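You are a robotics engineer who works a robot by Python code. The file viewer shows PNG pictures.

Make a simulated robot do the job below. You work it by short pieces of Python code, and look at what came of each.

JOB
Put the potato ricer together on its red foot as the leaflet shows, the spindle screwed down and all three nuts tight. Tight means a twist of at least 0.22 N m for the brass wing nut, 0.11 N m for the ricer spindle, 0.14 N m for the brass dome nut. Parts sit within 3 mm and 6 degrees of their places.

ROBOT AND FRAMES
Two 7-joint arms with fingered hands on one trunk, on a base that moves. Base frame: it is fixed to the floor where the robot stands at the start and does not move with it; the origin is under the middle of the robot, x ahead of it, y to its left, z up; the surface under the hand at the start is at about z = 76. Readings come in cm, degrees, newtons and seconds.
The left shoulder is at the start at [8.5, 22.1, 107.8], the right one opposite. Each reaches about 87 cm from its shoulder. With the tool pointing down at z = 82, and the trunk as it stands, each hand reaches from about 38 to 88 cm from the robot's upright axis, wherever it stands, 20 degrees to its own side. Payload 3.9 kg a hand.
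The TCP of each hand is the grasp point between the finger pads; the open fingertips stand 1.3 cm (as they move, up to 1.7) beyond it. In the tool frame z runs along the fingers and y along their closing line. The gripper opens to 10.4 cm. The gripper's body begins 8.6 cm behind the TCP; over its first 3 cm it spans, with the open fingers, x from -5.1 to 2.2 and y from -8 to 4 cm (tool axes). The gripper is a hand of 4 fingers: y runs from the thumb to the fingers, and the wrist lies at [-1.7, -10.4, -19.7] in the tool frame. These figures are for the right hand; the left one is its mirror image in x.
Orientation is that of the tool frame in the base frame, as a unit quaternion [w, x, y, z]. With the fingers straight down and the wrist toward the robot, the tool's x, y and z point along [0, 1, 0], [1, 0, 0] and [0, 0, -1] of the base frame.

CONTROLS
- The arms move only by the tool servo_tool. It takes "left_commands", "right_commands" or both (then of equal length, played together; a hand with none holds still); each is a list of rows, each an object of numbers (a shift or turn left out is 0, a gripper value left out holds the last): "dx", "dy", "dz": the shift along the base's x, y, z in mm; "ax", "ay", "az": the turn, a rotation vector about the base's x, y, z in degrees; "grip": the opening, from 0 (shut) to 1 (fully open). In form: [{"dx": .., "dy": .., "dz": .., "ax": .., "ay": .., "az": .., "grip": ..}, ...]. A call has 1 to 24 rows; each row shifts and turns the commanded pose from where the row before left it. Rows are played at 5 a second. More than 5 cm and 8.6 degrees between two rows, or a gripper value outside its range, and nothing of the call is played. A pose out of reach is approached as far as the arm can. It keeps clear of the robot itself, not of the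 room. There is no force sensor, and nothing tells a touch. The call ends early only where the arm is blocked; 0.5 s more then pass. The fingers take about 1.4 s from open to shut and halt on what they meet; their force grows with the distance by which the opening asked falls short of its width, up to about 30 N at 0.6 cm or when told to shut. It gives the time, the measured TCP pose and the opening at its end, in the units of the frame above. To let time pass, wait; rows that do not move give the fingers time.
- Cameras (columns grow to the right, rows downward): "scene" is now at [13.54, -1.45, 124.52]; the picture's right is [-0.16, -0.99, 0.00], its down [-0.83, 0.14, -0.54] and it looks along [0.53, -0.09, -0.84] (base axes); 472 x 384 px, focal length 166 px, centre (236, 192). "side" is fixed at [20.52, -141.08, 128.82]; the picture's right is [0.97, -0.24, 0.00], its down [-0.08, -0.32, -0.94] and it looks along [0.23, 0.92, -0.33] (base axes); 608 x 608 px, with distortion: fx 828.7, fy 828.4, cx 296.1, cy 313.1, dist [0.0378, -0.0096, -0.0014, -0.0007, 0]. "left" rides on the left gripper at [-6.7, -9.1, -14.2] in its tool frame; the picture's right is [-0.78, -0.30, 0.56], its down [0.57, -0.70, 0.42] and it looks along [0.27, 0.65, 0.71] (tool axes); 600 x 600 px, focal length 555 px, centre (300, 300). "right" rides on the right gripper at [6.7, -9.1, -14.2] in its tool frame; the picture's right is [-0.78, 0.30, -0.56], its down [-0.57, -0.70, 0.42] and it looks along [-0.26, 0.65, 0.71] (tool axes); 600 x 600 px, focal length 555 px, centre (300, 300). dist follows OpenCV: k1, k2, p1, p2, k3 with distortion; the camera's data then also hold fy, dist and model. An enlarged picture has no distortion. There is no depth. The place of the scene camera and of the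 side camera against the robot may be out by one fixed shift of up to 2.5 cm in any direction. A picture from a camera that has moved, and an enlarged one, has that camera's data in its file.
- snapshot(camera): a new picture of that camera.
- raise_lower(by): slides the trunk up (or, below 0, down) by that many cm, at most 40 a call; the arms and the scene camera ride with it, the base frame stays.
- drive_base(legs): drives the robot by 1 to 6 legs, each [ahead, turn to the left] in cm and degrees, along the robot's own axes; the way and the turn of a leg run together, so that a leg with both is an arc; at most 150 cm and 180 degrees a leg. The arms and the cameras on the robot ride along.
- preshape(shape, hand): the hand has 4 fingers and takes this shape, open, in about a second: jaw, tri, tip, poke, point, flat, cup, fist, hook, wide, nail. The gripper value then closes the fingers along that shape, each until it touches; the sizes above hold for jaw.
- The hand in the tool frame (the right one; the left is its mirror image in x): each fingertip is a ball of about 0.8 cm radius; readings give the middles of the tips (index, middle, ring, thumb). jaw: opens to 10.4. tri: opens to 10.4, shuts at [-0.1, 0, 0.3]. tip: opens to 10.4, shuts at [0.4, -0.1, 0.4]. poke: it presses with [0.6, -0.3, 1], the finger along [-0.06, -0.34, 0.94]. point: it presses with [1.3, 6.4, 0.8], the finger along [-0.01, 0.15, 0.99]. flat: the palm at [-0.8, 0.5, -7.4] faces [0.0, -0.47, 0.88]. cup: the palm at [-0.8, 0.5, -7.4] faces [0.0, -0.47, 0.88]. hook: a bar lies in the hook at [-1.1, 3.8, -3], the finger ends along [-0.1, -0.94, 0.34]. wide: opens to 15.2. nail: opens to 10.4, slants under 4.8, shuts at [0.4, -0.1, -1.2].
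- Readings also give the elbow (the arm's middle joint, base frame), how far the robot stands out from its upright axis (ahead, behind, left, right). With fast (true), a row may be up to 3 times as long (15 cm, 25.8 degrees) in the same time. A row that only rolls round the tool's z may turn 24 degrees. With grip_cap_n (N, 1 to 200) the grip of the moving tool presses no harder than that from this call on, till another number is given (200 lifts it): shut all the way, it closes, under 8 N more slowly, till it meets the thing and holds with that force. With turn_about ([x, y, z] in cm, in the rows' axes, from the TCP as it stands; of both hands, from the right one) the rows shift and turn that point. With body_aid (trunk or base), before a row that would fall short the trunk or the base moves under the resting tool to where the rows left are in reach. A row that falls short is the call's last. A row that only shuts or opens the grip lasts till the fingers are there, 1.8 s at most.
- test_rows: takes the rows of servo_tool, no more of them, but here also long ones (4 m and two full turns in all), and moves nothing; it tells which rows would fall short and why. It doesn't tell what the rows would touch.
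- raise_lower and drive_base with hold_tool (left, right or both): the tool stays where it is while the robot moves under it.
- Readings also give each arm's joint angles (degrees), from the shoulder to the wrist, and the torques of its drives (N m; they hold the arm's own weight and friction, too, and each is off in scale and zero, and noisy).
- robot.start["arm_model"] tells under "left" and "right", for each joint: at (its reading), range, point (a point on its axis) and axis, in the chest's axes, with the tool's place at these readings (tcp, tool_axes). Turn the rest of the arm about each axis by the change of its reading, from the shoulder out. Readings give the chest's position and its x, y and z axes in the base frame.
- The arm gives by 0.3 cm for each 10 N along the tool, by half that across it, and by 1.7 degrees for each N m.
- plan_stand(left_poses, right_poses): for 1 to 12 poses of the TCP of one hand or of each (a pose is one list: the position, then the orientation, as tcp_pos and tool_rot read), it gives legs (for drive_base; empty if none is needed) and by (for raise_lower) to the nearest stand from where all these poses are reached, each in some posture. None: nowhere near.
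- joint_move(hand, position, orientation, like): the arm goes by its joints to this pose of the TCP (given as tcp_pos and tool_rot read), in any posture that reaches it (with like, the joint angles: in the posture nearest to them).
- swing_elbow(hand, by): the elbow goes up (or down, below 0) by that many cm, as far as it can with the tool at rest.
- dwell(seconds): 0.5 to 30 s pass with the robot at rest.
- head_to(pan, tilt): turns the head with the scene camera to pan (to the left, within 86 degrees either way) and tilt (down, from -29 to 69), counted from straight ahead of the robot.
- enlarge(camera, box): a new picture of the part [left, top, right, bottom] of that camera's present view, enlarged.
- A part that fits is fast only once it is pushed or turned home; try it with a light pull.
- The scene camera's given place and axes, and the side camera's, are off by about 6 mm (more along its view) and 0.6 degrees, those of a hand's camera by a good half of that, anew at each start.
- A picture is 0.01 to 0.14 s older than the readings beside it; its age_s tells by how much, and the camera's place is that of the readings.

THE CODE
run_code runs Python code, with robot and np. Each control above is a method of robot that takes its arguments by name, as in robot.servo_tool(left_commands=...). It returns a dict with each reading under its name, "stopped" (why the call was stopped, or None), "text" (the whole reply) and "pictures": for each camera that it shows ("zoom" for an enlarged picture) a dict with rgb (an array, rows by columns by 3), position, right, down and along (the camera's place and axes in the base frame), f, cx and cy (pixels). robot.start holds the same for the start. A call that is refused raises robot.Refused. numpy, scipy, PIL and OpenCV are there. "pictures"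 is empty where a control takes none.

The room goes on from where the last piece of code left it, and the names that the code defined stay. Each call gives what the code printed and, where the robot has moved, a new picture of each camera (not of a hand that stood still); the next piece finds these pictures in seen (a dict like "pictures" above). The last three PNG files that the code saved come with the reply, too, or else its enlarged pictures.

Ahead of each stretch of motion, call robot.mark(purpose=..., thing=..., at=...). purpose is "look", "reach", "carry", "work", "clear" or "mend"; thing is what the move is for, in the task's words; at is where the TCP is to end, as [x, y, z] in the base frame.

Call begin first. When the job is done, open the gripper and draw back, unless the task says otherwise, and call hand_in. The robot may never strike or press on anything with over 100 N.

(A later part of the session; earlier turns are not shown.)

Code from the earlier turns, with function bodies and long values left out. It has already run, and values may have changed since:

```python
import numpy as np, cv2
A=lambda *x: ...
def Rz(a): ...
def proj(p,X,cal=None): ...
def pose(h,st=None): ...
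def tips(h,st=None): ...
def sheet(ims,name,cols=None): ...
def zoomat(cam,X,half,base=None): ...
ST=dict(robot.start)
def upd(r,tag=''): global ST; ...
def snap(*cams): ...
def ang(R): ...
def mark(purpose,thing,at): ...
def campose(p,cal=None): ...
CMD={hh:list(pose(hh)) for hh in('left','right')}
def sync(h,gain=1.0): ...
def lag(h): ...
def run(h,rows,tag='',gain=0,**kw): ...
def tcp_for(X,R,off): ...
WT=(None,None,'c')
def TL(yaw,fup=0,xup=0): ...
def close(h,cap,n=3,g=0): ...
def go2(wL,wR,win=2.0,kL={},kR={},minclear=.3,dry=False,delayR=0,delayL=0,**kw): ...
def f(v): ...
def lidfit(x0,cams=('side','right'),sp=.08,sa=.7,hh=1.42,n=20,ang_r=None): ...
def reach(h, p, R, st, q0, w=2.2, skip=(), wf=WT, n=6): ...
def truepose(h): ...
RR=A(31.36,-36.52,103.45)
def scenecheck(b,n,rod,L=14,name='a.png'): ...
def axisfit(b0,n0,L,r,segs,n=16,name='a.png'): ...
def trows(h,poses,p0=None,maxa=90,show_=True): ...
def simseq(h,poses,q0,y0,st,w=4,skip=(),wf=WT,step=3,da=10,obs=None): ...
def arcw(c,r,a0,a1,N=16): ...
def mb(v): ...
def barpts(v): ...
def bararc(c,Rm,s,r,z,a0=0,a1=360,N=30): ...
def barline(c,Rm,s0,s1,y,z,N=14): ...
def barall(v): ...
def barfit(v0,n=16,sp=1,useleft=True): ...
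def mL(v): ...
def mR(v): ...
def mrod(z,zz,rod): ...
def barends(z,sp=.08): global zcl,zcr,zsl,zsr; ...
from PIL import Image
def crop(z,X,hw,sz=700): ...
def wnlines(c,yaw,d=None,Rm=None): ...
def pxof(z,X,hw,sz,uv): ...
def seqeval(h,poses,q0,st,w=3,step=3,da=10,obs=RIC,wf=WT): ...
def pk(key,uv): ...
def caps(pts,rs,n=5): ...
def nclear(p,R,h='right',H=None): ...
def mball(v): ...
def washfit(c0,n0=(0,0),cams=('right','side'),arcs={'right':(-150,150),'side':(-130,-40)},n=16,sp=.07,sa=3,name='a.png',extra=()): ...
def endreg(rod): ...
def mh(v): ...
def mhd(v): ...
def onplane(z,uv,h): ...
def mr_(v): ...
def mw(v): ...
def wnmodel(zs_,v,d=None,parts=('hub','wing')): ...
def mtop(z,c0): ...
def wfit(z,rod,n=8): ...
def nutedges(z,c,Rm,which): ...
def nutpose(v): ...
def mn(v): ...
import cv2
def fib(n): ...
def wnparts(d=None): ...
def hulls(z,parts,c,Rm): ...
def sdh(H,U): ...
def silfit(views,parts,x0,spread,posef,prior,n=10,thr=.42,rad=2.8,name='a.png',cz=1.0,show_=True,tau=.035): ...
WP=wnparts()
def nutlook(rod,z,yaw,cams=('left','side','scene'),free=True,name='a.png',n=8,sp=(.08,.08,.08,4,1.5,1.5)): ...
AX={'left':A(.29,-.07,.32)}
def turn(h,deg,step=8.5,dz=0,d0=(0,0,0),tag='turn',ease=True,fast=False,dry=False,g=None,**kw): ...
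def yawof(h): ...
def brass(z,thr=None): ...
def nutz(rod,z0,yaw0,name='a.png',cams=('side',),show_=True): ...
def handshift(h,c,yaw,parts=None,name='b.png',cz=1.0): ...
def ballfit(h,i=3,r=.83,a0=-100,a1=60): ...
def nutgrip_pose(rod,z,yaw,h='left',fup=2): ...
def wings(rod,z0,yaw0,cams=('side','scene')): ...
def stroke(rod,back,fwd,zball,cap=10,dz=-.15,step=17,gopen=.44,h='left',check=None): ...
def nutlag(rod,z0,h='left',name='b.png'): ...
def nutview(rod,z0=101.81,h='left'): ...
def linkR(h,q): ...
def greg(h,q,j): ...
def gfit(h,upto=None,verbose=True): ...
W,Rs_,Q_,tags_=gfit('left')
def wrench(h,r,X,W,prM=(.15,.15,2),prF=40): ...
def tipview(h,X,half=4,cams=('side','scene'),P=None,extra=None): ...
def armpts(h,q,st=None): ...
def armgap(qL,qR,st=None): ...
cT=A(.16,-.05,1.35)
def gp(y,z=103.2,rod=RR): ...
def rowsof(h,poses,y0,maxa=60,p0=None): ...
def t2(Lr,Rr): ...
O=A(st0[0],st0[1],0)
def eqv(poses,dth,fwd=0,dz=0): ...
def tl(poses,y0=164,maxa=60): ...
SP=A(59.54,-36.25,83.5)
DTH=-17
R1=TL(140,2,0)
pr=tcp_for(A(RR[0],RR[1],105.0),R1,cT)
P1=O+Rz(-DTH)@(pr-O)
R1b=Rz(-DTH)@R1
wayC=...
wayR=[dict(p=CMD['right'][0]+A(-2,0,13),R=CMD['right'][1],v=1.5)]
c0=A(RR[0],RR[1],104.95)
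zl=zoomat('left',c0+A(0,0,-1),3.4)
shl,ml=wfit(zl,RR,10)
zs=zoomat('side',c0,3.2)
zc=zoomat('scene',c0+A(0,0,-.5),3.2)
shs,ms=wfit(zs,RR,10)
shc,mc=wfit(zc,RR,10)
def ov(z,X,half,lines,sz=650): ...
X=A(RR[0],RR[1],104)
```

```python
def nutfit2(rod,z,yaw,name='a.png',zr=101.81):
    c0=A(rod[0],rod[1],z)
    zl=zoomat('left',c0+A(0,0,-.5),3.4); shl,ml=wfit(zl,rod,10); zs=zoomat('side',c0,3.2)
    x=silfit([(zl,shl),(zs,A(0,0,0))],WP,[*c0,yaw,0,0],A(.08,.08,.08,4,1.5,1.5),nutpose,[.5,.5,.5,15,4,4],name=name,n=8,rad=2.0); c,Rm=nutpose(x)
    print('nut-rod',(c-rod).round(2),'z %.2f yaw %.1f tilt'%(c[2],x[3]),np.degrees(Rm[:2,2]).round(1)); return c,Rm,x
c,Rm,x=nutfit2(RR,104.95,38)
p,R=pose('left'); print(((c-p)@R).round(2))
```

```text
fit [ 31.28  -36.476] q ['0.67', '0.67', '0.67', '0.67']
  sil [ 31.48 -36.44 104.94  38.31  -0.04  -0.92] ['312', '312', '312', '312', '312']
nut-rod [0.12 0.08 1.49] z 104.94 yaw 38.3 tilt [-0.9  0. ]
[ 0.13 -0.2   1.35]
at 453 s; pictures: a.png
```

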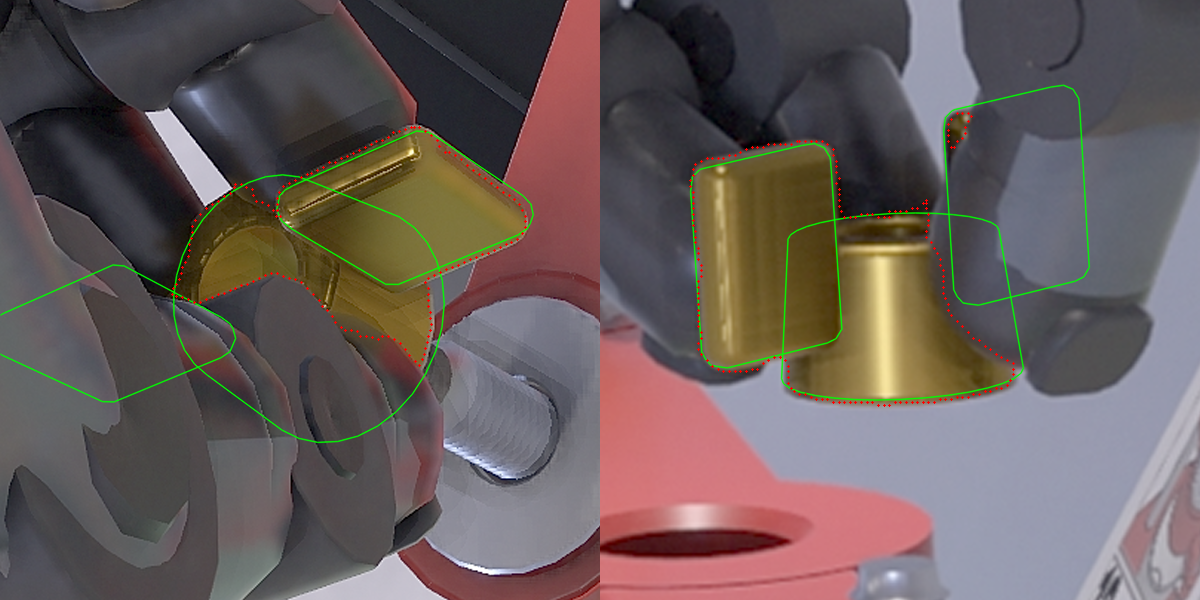

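```python
mark('carry','second brass wing nut',CMD['left'][0]+A(-.1,-.08,-2.3))
run('left',[dict(dx=-.7,dy=-.5,dz=-7),dict(dx=-.3,dy=-.3,dz=-6)],'nut over rod')
snap('left','side','scene')
c,Rm,x=nutfit2(RR,103.62,38,name='b.png')
X=A(RR[0],RR[1],103.5)
sheet([ov(zoomat(k,X,2.5),X,2.0,[]) for k in('left','side','scene')],'a.png')
```

```text
[nut over rod] lag [ 0.05 -0.24 -0.1 ] [-0.   0.  -0.1] w 0.45
  fit [ 31.359 -36.513] q ['0.40', '0.40', '0.40', '0.40']
  sil [ 31.39 -36.62 103.57  37.6   -0.65  -0.68] ['292', '292', '292', '292', '292']
nut-rod [ 0.03 -0.1   0.12] z 103.57 yaw 37.6 tilt [-0.7  0.6]
at 454 s; pictures: scene, left, side, b.png, a.png
```

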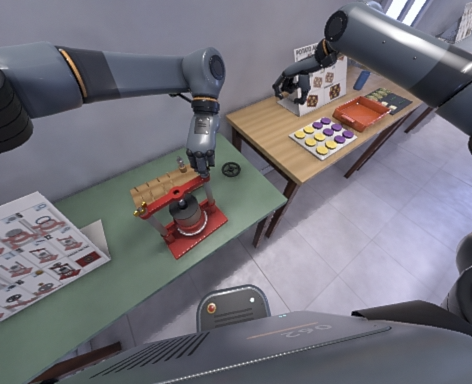

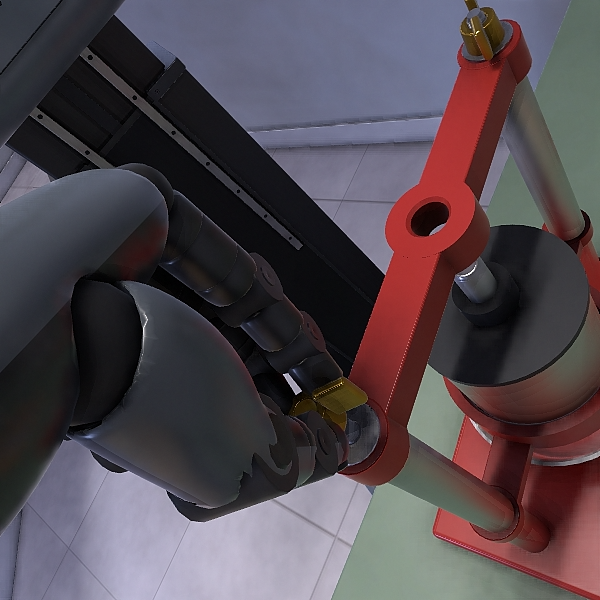

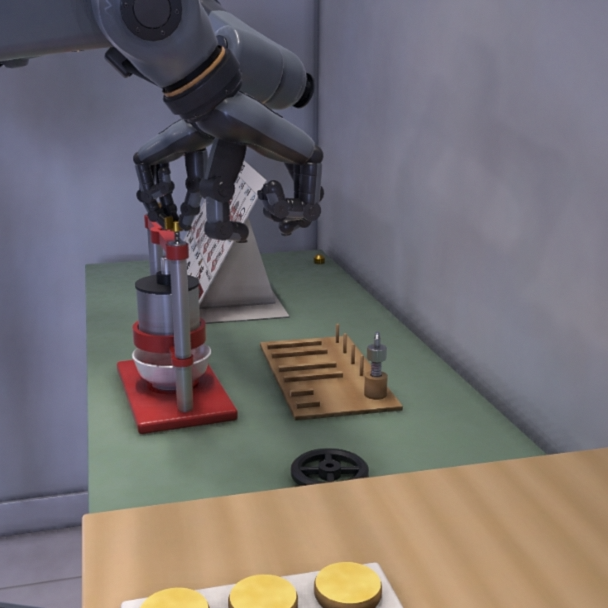

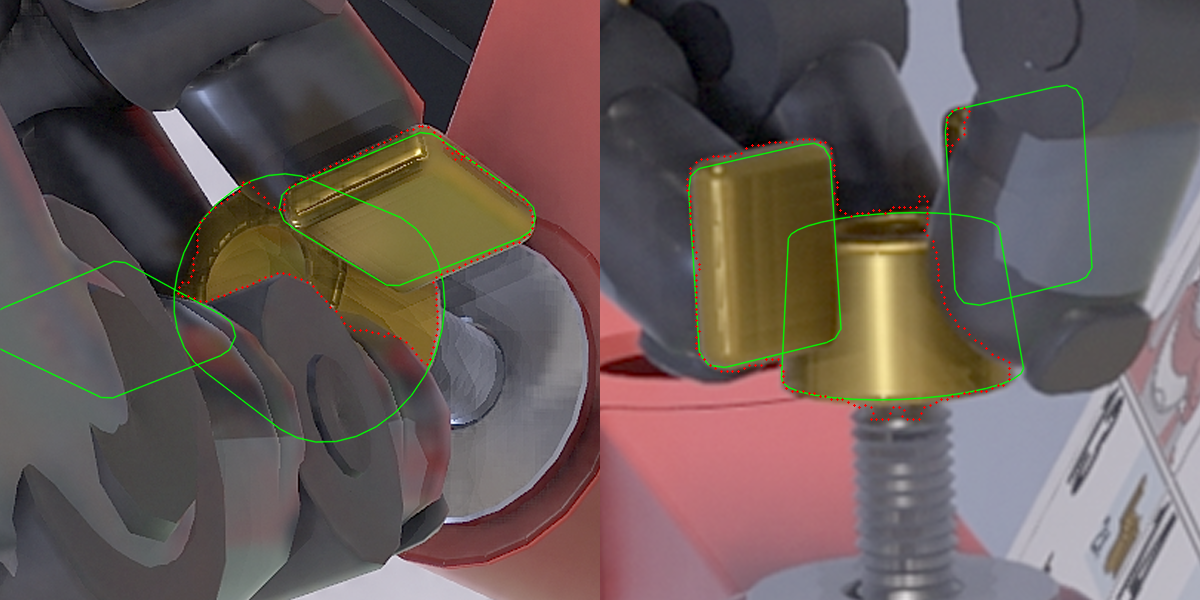

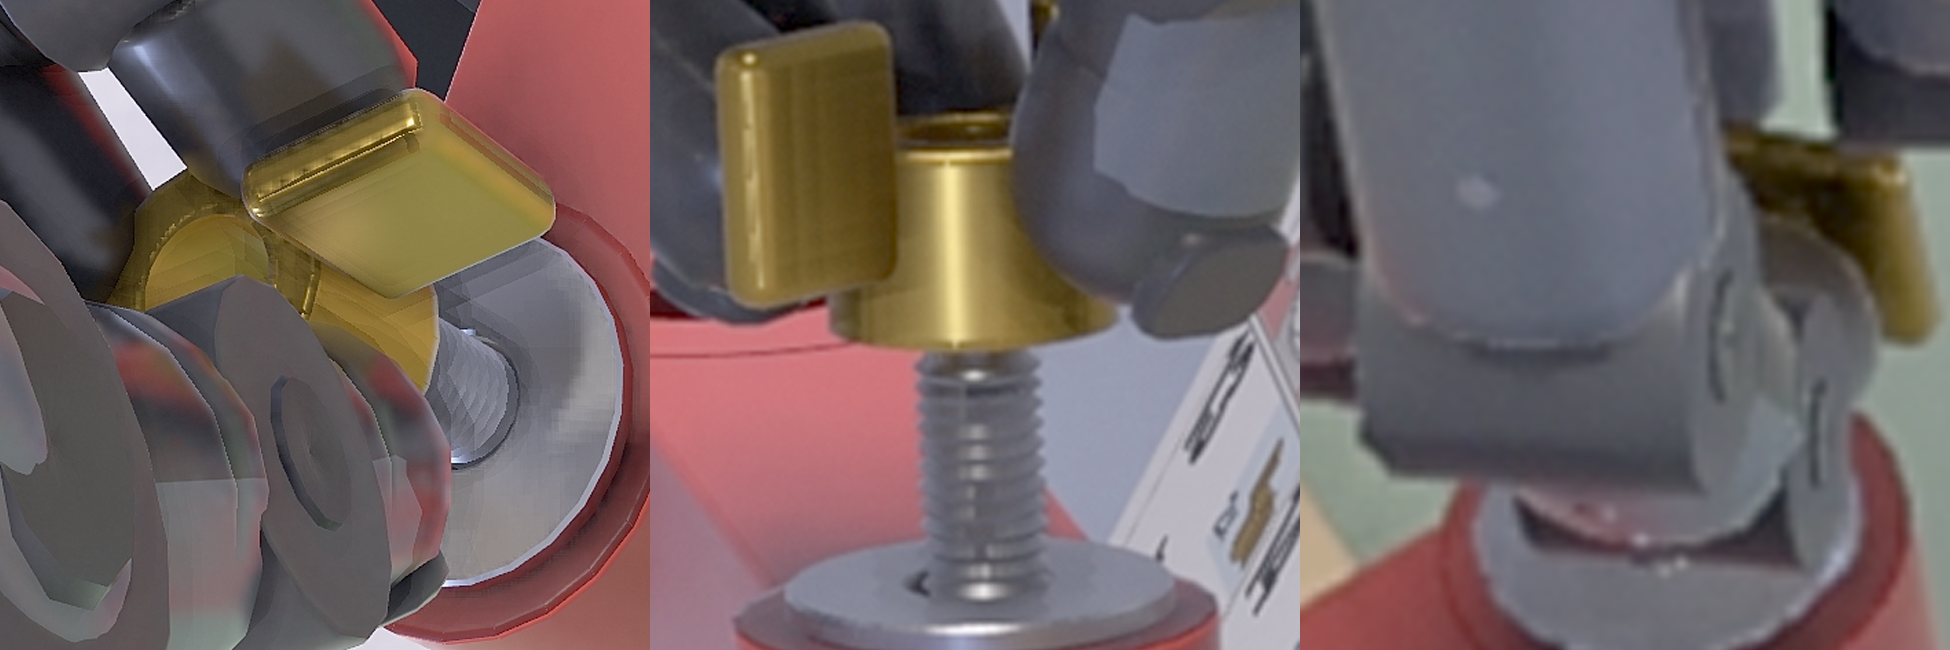

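```python
run('left',[dict(dy=.6,dz=-1),dict(dz=-2.5),dict(dz=-3),dict(dz=-3)],'nut on rod')
snap('left','side','scene')
c,Rm,x=nutfit2(RR,102.65,38,name='b.png')
X=A(RR[0],RR[1],103.2)
sheet([ov(zoomat(k,X,2.5),X,2.0,[]) for k in('left','side','scene')],'a.png')
w,sd,e=wrench('left',ST,(RR[0],RR[1],103.2),W); print(w.round(2),((tips('left')-pose('left')[0])@pose('left')[1]).round(2).tolist())
```

```text
[nut on rod] lag [ 0.05 -0.11 -0.06] [ 0.1   0.05 -0.1 ] w 0.45
  fit [ 31.423 -36.494] q ['0.23', '0.22', '0.22', '0.22']
  sil [ 31.46 -36.56 102.63  36.64  -1.07  -1.48] ['814', '814', '814', '814', '814']
nut-rod [ 0.1  -0.04 -0.82] z 102.63 yaw 36.6 tilt [-1.5  1.1]
[-0.15  0.9   0.4  -0.03  0.01  0.04] [[-0.75, 0.94, 0.4], [1.05, 0.85, 0.39], [3.02, -0.43, -6.44], [0.07, -1.44, 0.2]]
at 455 s; pictures: scene, left, side, b.png, a.png
```

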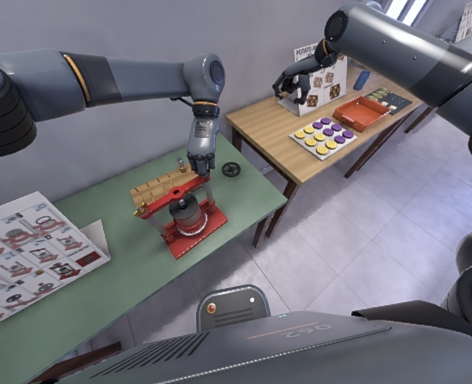

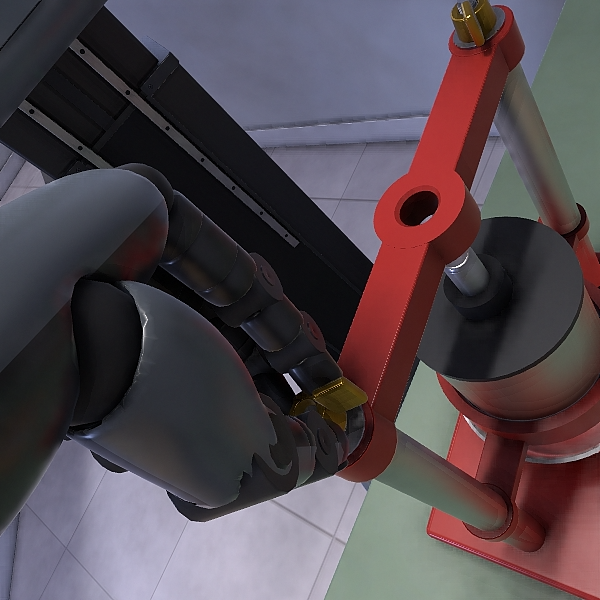

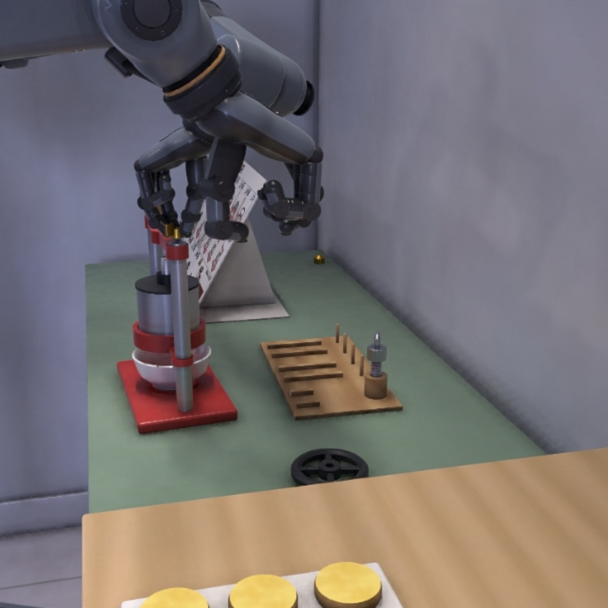

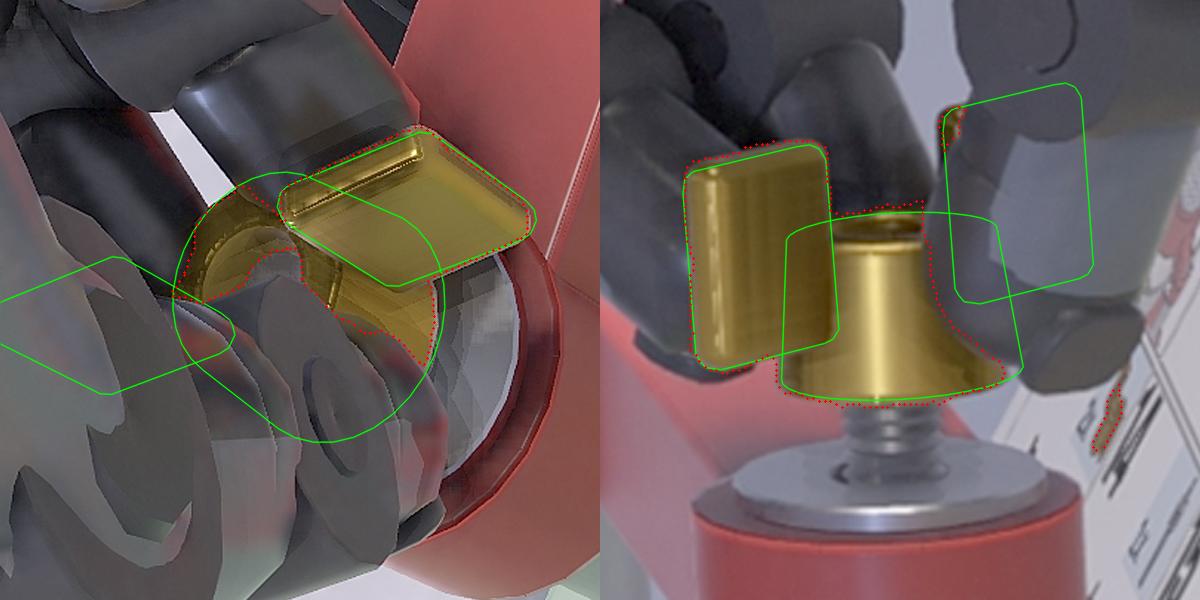

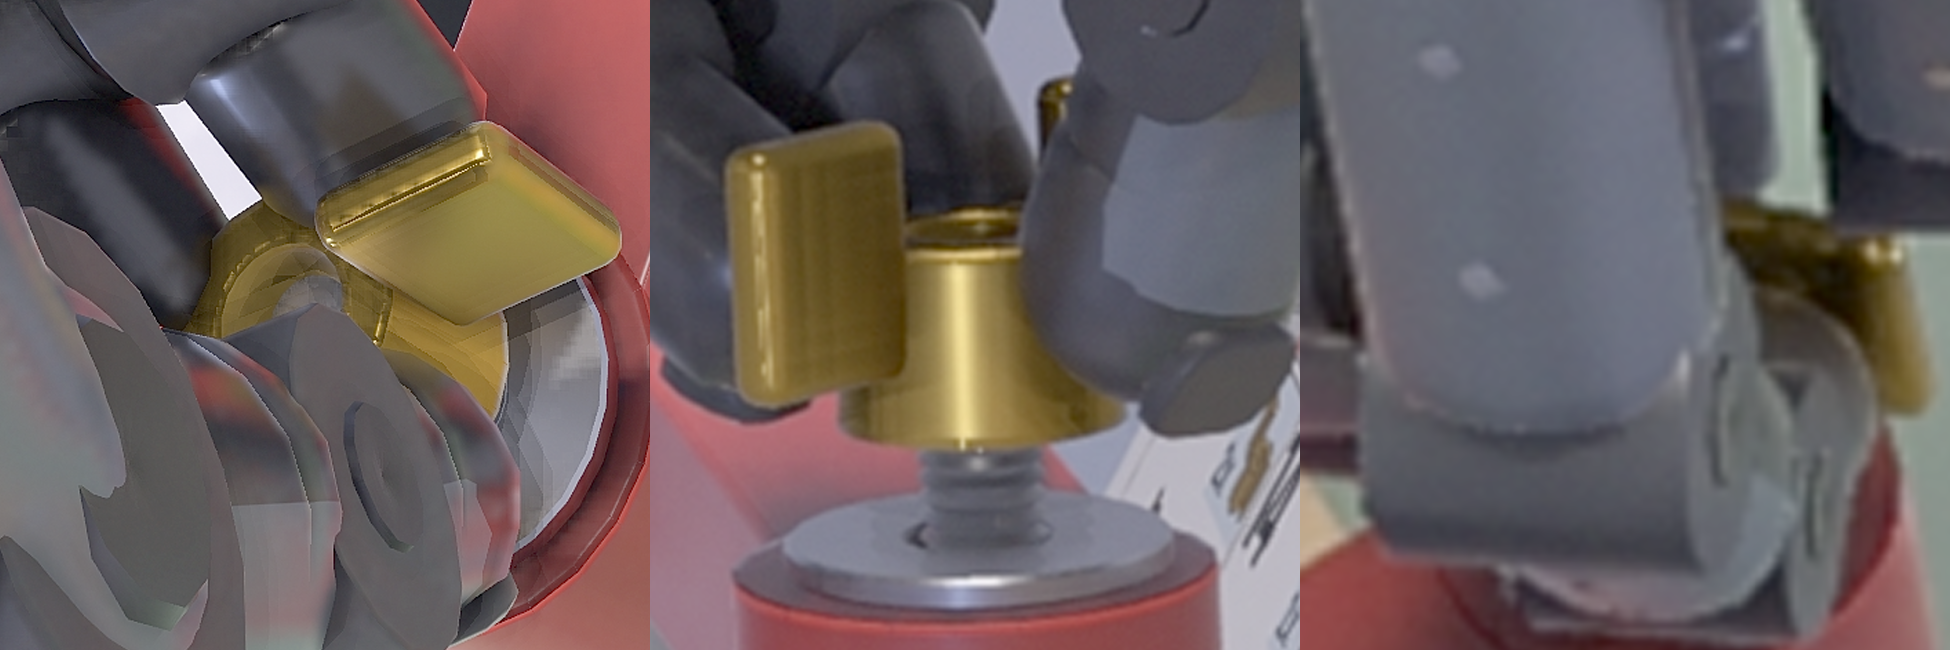

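```python
p,R=CMD['left']; print('CMD axis pt',p+R@AX['left'],'nut pt',p+R@A(.14,-.12,.35),RR)
def trange(h,c,z,tops,bots,fup=2):
    y0=yawof(h)%360 if trange.y0 is None else trange.y0
    f=lambda y:(tcp_for(A(c[0],c[1],z),TL(y,fup,0),AX[h]),y,fup)
    for top,bot in zip(tops,bots):
        n1=max(1,int(abs(top-y0)/36)+1); ps=[f(y) for y in np.linspace(y0,top,n1+1)[1:]]+[f(y) for y in np.linspace(top,bot,24-n1+1)[1:]]
        rows=rowsof(h,ps,y0,90); t=robot.test_rows(**{h+'_commands':rows[:24]})['text'].split('\n')[0]; print(top,bot,n1,len(rows),t[:170])
trange.y0=140
trange('left',RR,103.3,(285,295,305,315),(-70,-75,-80,-85))
```

```text
CMD axis pt [ 31.298 -36.42  103.688] nut pt [ 31.335 -36.438 103.687] [ 31.36 -36.52 103.45]
285 -70 5 24 every row is in reach
295 -75 5 24 every row is in reach
305 -80 5 24 every row is in reach
315 -85 5 24 left hand would fall short: row 24 (row 24: joint 7 at its end (1 is at the shoulder); short by 0.1 cm and 5.0 degrees; another posture of the arm reaches the last pose;
at 455 s; pictures: scene, side
```

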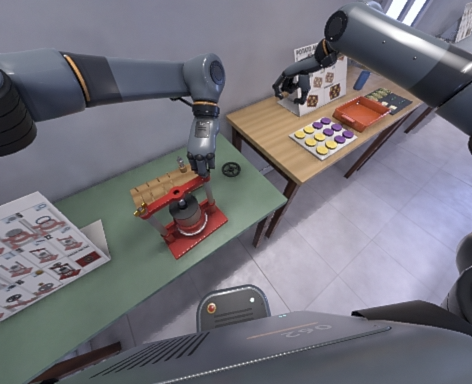

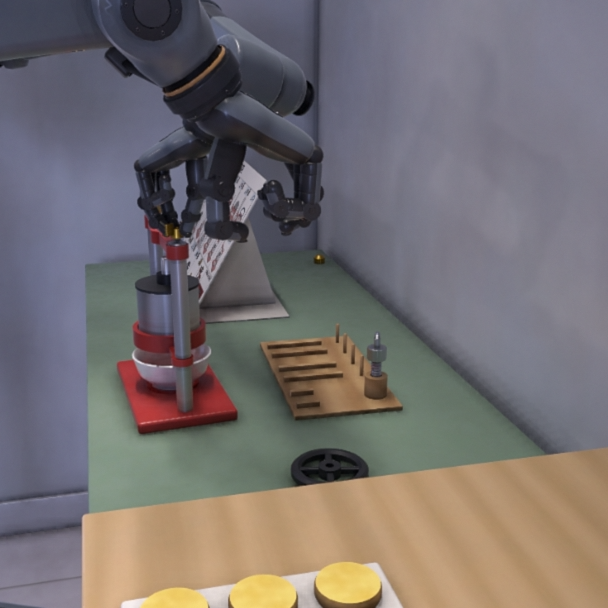

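```python
RRc=A(RR[0]-.02,RR[1]+.07,RR[2])
run('left',[dict(dz=-2.3),dict(grip=.44)],'settle nut')
mark('work','second brass wing nut',nutgrip_pose(RRc,103.25,300)[0])
p,R=CMD['left']; c=p+R@AX['left']
turn('left',160,step=24,dz=103.25-c[2],d0=(RRc[0]-c[0],RRc[1]-c[1],0),tag='back')
snap('left','side','scene')
x=nutz(RR,102.33,37,name='b.png',cams=('side',))
X=A(RR[0],RR[1],103.0)
sheet([ov(zoomat(k,X,3.5),X,3.3,[]) for k in('left','side','scene')],'a.png'); print(yawof('left')%360,ST['left_joint angles'])
```

```text
[settle nut] lag [ 0.1  -0.15 -0.04] [-0.   0.  -0.1] w 4.57
  [back] lag [ 0.11 -0.08 -0.14] [-0.03 -0.05  0.1 ] w 4.66
  sil [ 31.48 -36.52 102.36  33.03   0.     0.  ] ['363', '363', '363', '363', '363']
300.0561012746097 [130.4, 56.0, -139.5, 133.1, 31.6, -23.8, 106.1]
at 460 s; pictures: scene, left, side, b.png, a.png
```

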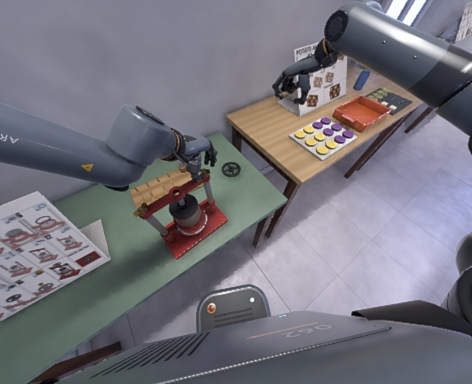

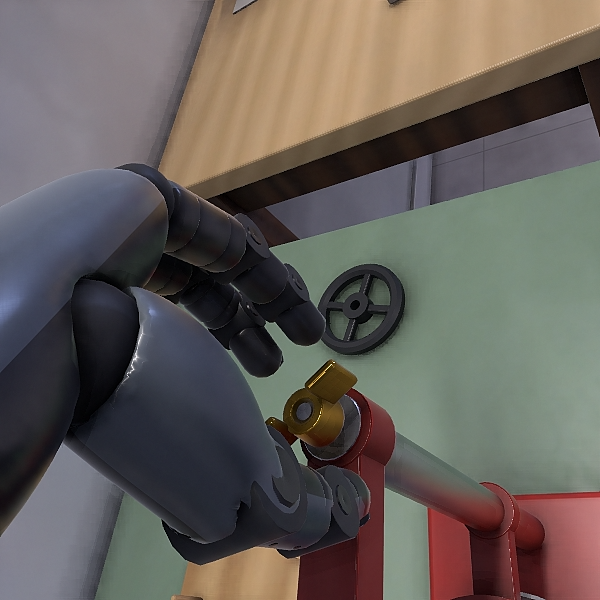

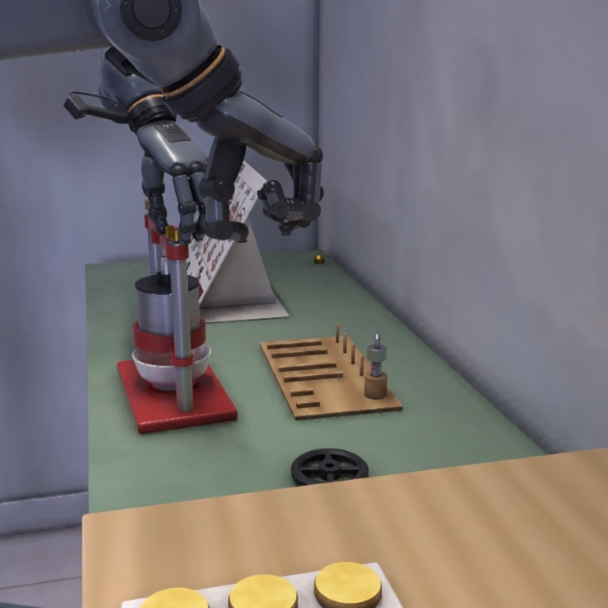

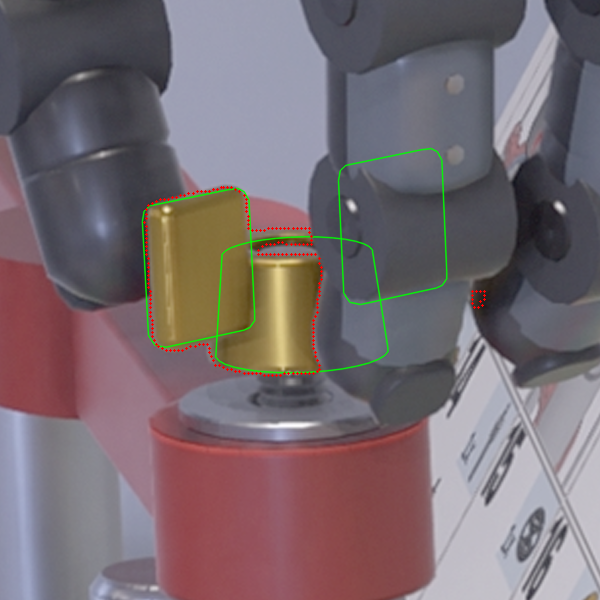

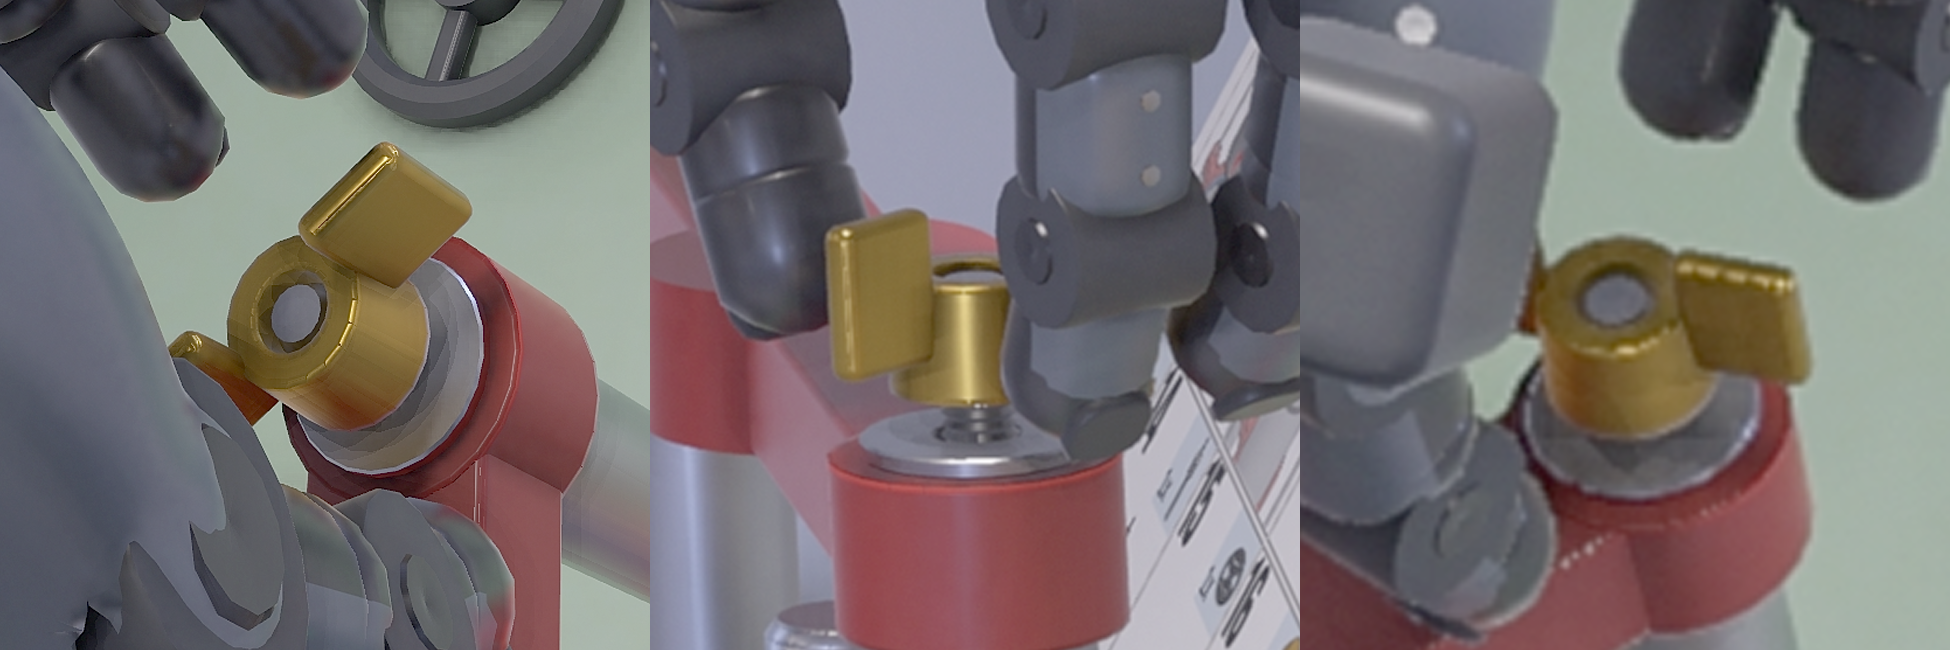

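```python
def tstroke(h,deg,step,dz=0):
    rows=turn(h,deg,step=step,dz=dz,dry=True); 
    try: t=robot.test_rows(**{h+'_commands':rows[:24]},fast=True)['text']
    except Exception as e: t=robot.test_rows(**{h+'_commands':rows[:24]})['text']
    print(deg,len(rows),t.split('\n')[0][:260])
for d in(-375,-340,-300): tstroke('left',d,20,-.14)
print(ST["left joints allow a turn about the tool's z of"])
```

```text
-375 20 every row is in reach
-340 18 every row is in reach
-300 16 every row is in reach
[360.0, -140.0]
at 460 s; pictures: scene, side
```

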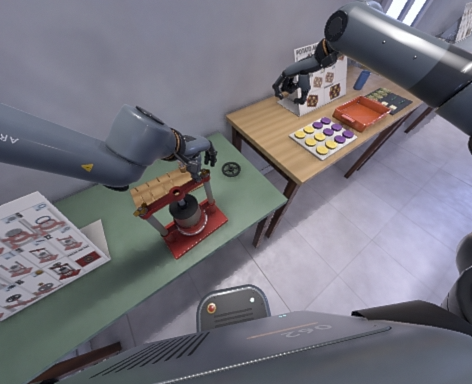

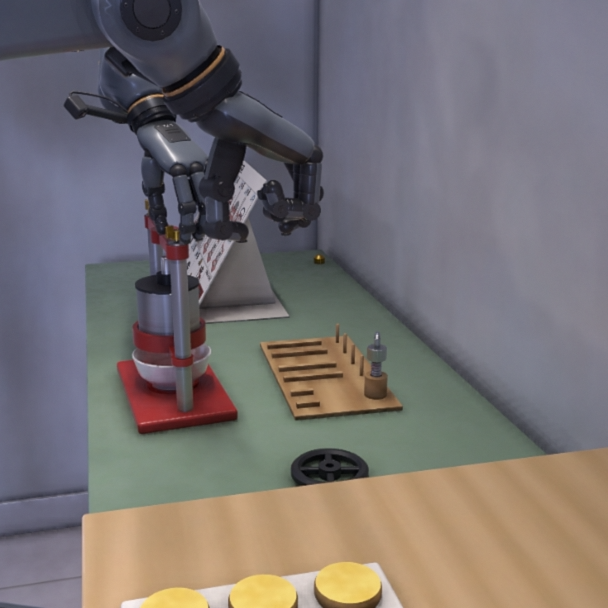

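```python
def turnrows(h,steps,dz=0,d0=(0,0,0),p0=None):
    p,R=p0 or CMD[h]; c=p+R@AX[h]; cum=np.cumsum(steps); rows=[]; pp,Rp=p,R
    for k,a in enumerate(cum):
        Rk=Rz(a); q=c+Rk@(p-c)+A(0,0,dz*a/cum[-1])+A(*d0)*min(1,(k+1)/2); Rq=Rk@R
        d=(q-pp)*10; an=ang(Rq@Rp.T); rows.append(dict(dx=d[0],dy=d[1],dz=d[2],ax=an[0],ay=an[1],az=an[2])); pp,Rp=q,Rq
    return rows
def prof(total,n,slow=(5,8,10,12,14),end=(10,)):
    m=n-len(slow)-len(end); mid=(abs(total)-sum(slow)-sum(end))/m; return np.sign(total)*np.r_[slow,[mid]*m,end]
def state(h='left'):
    p,R=pose(h); print('yaw %.0f'%(yawof(h)%360),ST[h+'_joint angles'],((tips(h)-p)@R)[[0,1,3]].round(2).tolist(),'t',ST['time'])
close('left',10,n=1); state()
st_=prof(-375,24); print(st_)
run('left',turnrows('left',st_,dz=-.16),'turn',fast=True); state()
snap('left','side','scene')
x=nutz(RR,102.2,35,name='b.png',cams=('side',))
X=A(RR[0],RR[1],103.0)
sheet([ov(zoomat(k,X,3.5),X,3.3,[]) for k in('left','side','scene')],'a.png')
print(wrench('left',ST,(RR[0],RR[1],103.2),W)[0].round(2))
```

```text
[close] lag [ 0.05 -0.09 -0.05] [ 0.14 -0.24 -0.03] w 0.77
yaw 300 [130.4, 56.0, -139.4, 133.0, 31.4, -23.8, 106.1] [[-0.69, 0.91, 0.4], [1.06, 0.89, 0.43], [-0.02, -1.75, 0.34]] t 462.5
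[ -5.     -8.    -10.    -12.    -14.    -17.556 -17.556 -17.556 -17.556 -17.556 -17.556 -17.556 -17.556 -17.556 -17.556 -17.556 -17.556 -17.556 -17.556
 -17.556 -17.556 -17.556 -17.556 -10.   ]
  [turn] lag [ 0.06 -0.11  0.14] [-0.08 -0.38 -0.22] w 0.6
yaw 285 [118.6, 62.1, -122.9, 113.6, -79.6, 19.0, -161.9] [[-0.69, 0.67, 0.41], [1.07, 0.83, 0.27], [0.11, -1.52, 0.23]] t 468.1
  sil [ 31.42 -36.52 102.23  23.79  -0.    -0.  ] ['381', '381', '381', '381', '381']
[ 2.23  1.12  2.82  0.02 -0.    0.02]
at 468 s; pictures: scene, left, side, b.png, a.png
```

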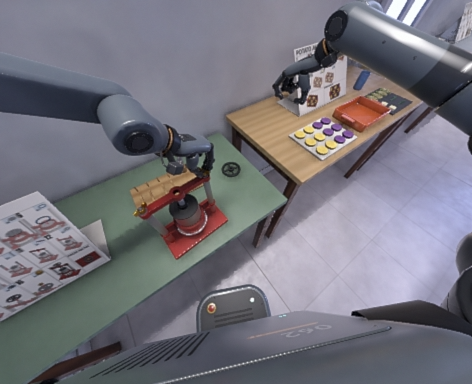

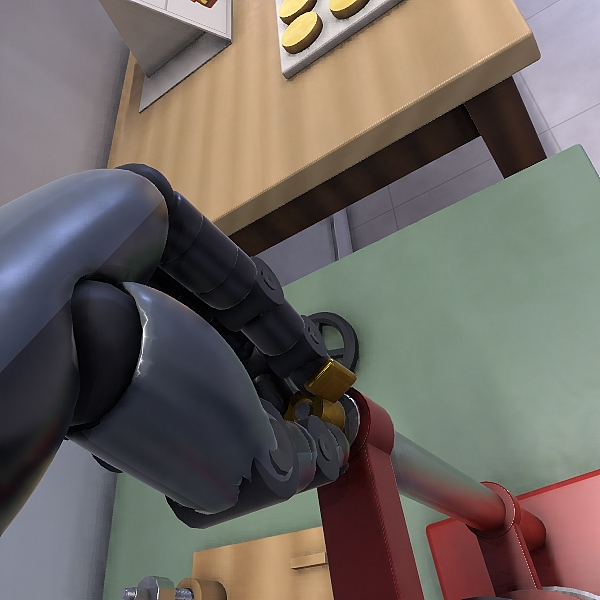

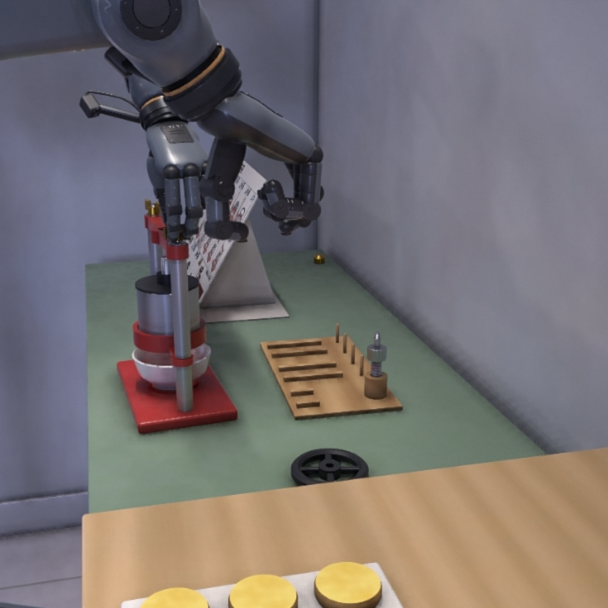

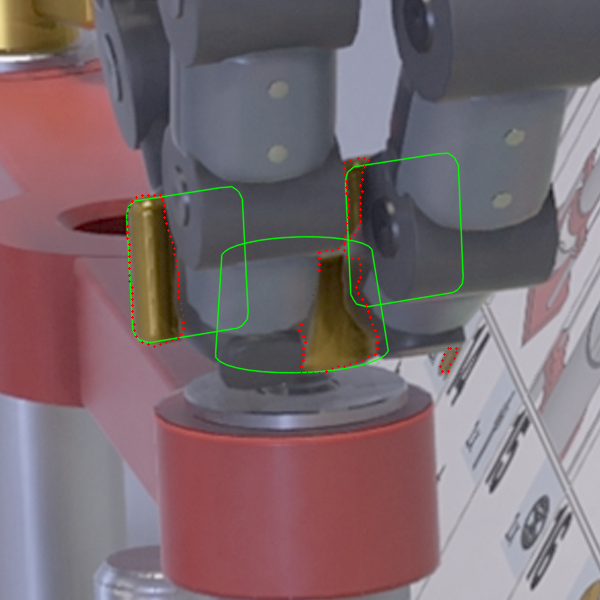

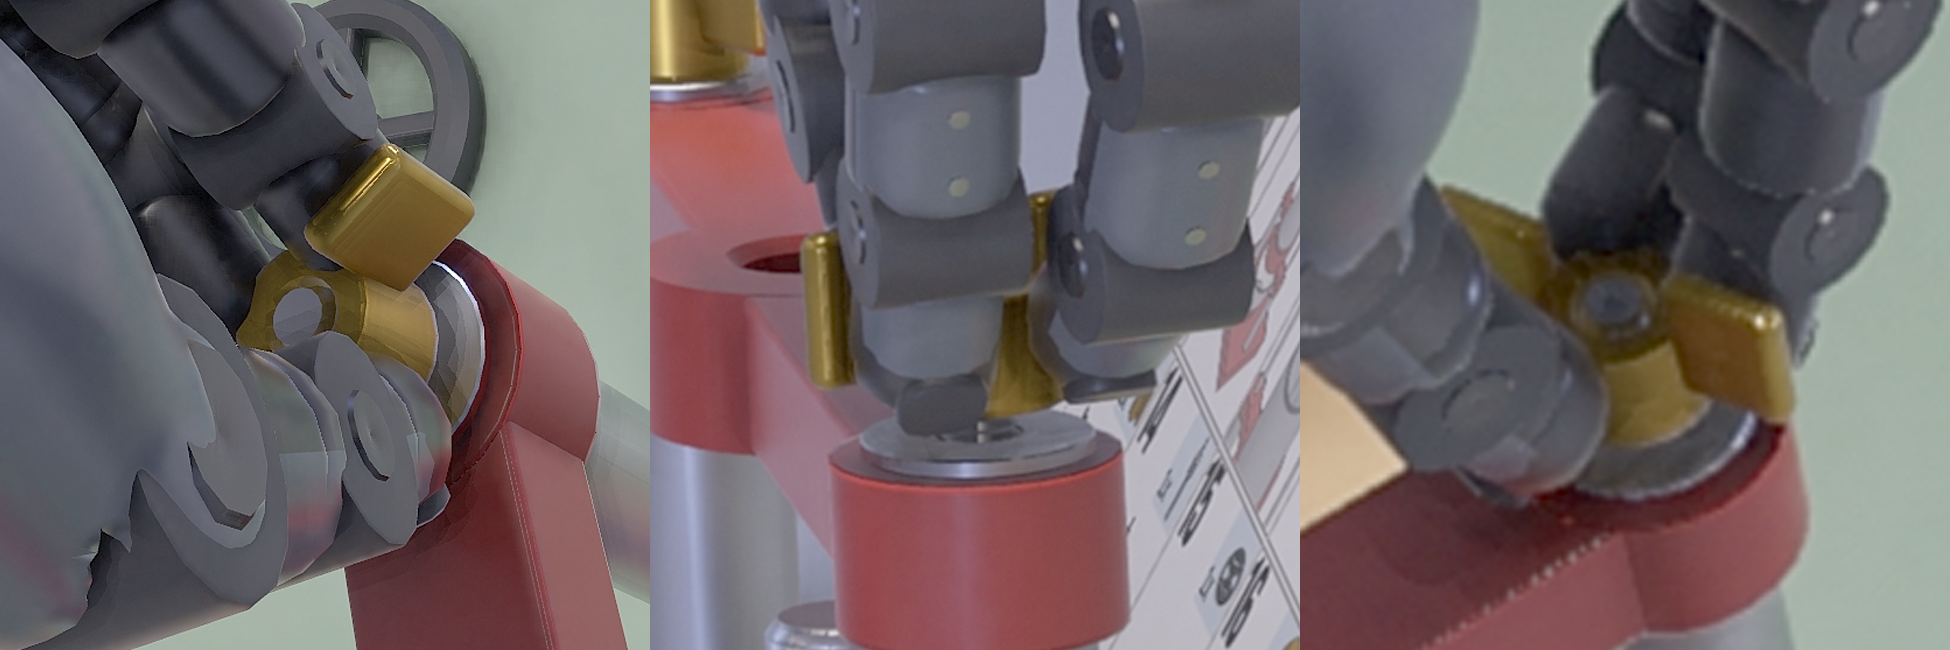

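```python
def stroke2(h,rod,back,fwd,zball,cap=10,dz=-.13,gopen=.44,n=22):
    run(h,[dict(grip=gopen)],'open')
    p,R=CMD[h]; c=p+R@AX[h]
    nb=int(np.ceil((back-24)/23.5))+2
    r=run(h,turnrows(h,prof(back,nb,(12,),(12,)),dz=zball-c[2],d0=(rod[0]-c[0],rod[1]-c[1],0)),'back',fast=True)
    if r.get('stopped') or np.abs(lag(h)[1]).max()>2: raise RuntimeError('back turn short')
    close(h,cap,n=1); state(h)
    if fwd:
        run(h,turnrows(h,prof(-fwd,n,(7,12,14),(10,)),dz=dz),'turn',fast=True); state(h)
stroke2('left',RRc,371,371,103.1)
snap('side'); x=nutz(RR,102.1,24,name='b.png',cams=('side',))
if 102.0<x[2]<102.17 and abs(x[3]-24)<20:
    stroke2('left',RRc,371,371,103.02)
    snap('left','side','scene')
    x=nutz(RR,101.97,24,name='b.png',cams=('side',))
X=A(RR[0],RR[1],103.0)
sheet([ov(zoomat(k,X,3.5),X,3.3,[]) for k in('left','side','scene')],'a.png')
print(wrench('left',ST,(RR[0],RR[1],103.2),W)[0].round(2))
```

```text
[open] lag [ 0.03 -0.14  0.09] [ 0.02 -0.24  0.01] w 4.45
  [back] lag [ 0.06  0.02 -0.  ] [-0.14  0.47  0.29] w 4.45
  [close] lag [-0.06  0.08  0.04] [-0.06  0.13 -0.04] w 0.75
yaw 296 [134.5, 52.4, -146.2, 129.8, 16.7, -15.0, 119.2] [[-0.82, 1.14, 0.43], [1.15, 1.09, 0.4], [-0.02, -1.45, 0.34]] t 476.2
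  [turn] lag [ 0.13 -0.04 -0.11] [ 0.01 -0.13 -0.11] w 0.92
yaw 285 [117.9, 62.0, -122.5, 113.4, -79.6, 19.2, -161.9] [[-0.85, 1.01, 0.36], [1.01, 0.79, 0.26], [0.07, -1.47, 0.24]] t 481.2
  sil [ 31.42 -36.52 102.11  27.82   0.    -0.  ] ['281', '281', '281', '281', '281']
  [open] lag [ 0.11 -0.13 -0.1 ] [ 0.01 -0.13 -0.11] w 4.53
  [back] lag [ 0.13 -0.11 -0.14] [ 0.02 -0.21 -0.04] w 4.54
  [close] lag [-0.1  -0.14 -0.14] [ 0.02 -0.21 -0.29] w 0.49
yaw 296 [134.7, 51.8, -146.3, 129.6, 15.7, -15.2, 120.3] [[-0.78, 0.81, 0.47], [1.15, 0.88, 0.36], [0.02, -1.56, 0.29]] t 489.8
  [turn] lag [ 0.07 -0.02 -0.27] [ 0.17 -0.46 -0.57] w 0.54
yaw 285 [117.2, 62.4, -121.9, 113.4, -79.9, 19.6, -162.6] [[-0.73, 0.83, 0.38], [1.1, 0.72, 0.41], [-0.06, -1.48, 0.27]] t 494.9
  sil [ 31.38 -36.52 101.97  26.95   0.     0.  ] ['131', '131', '131', '131', '131']
[ 1.43  2.37  2.56  0.05 -0.07  0.09]
at 495 s; pictures: scene, left, side, b.png, a.png
```

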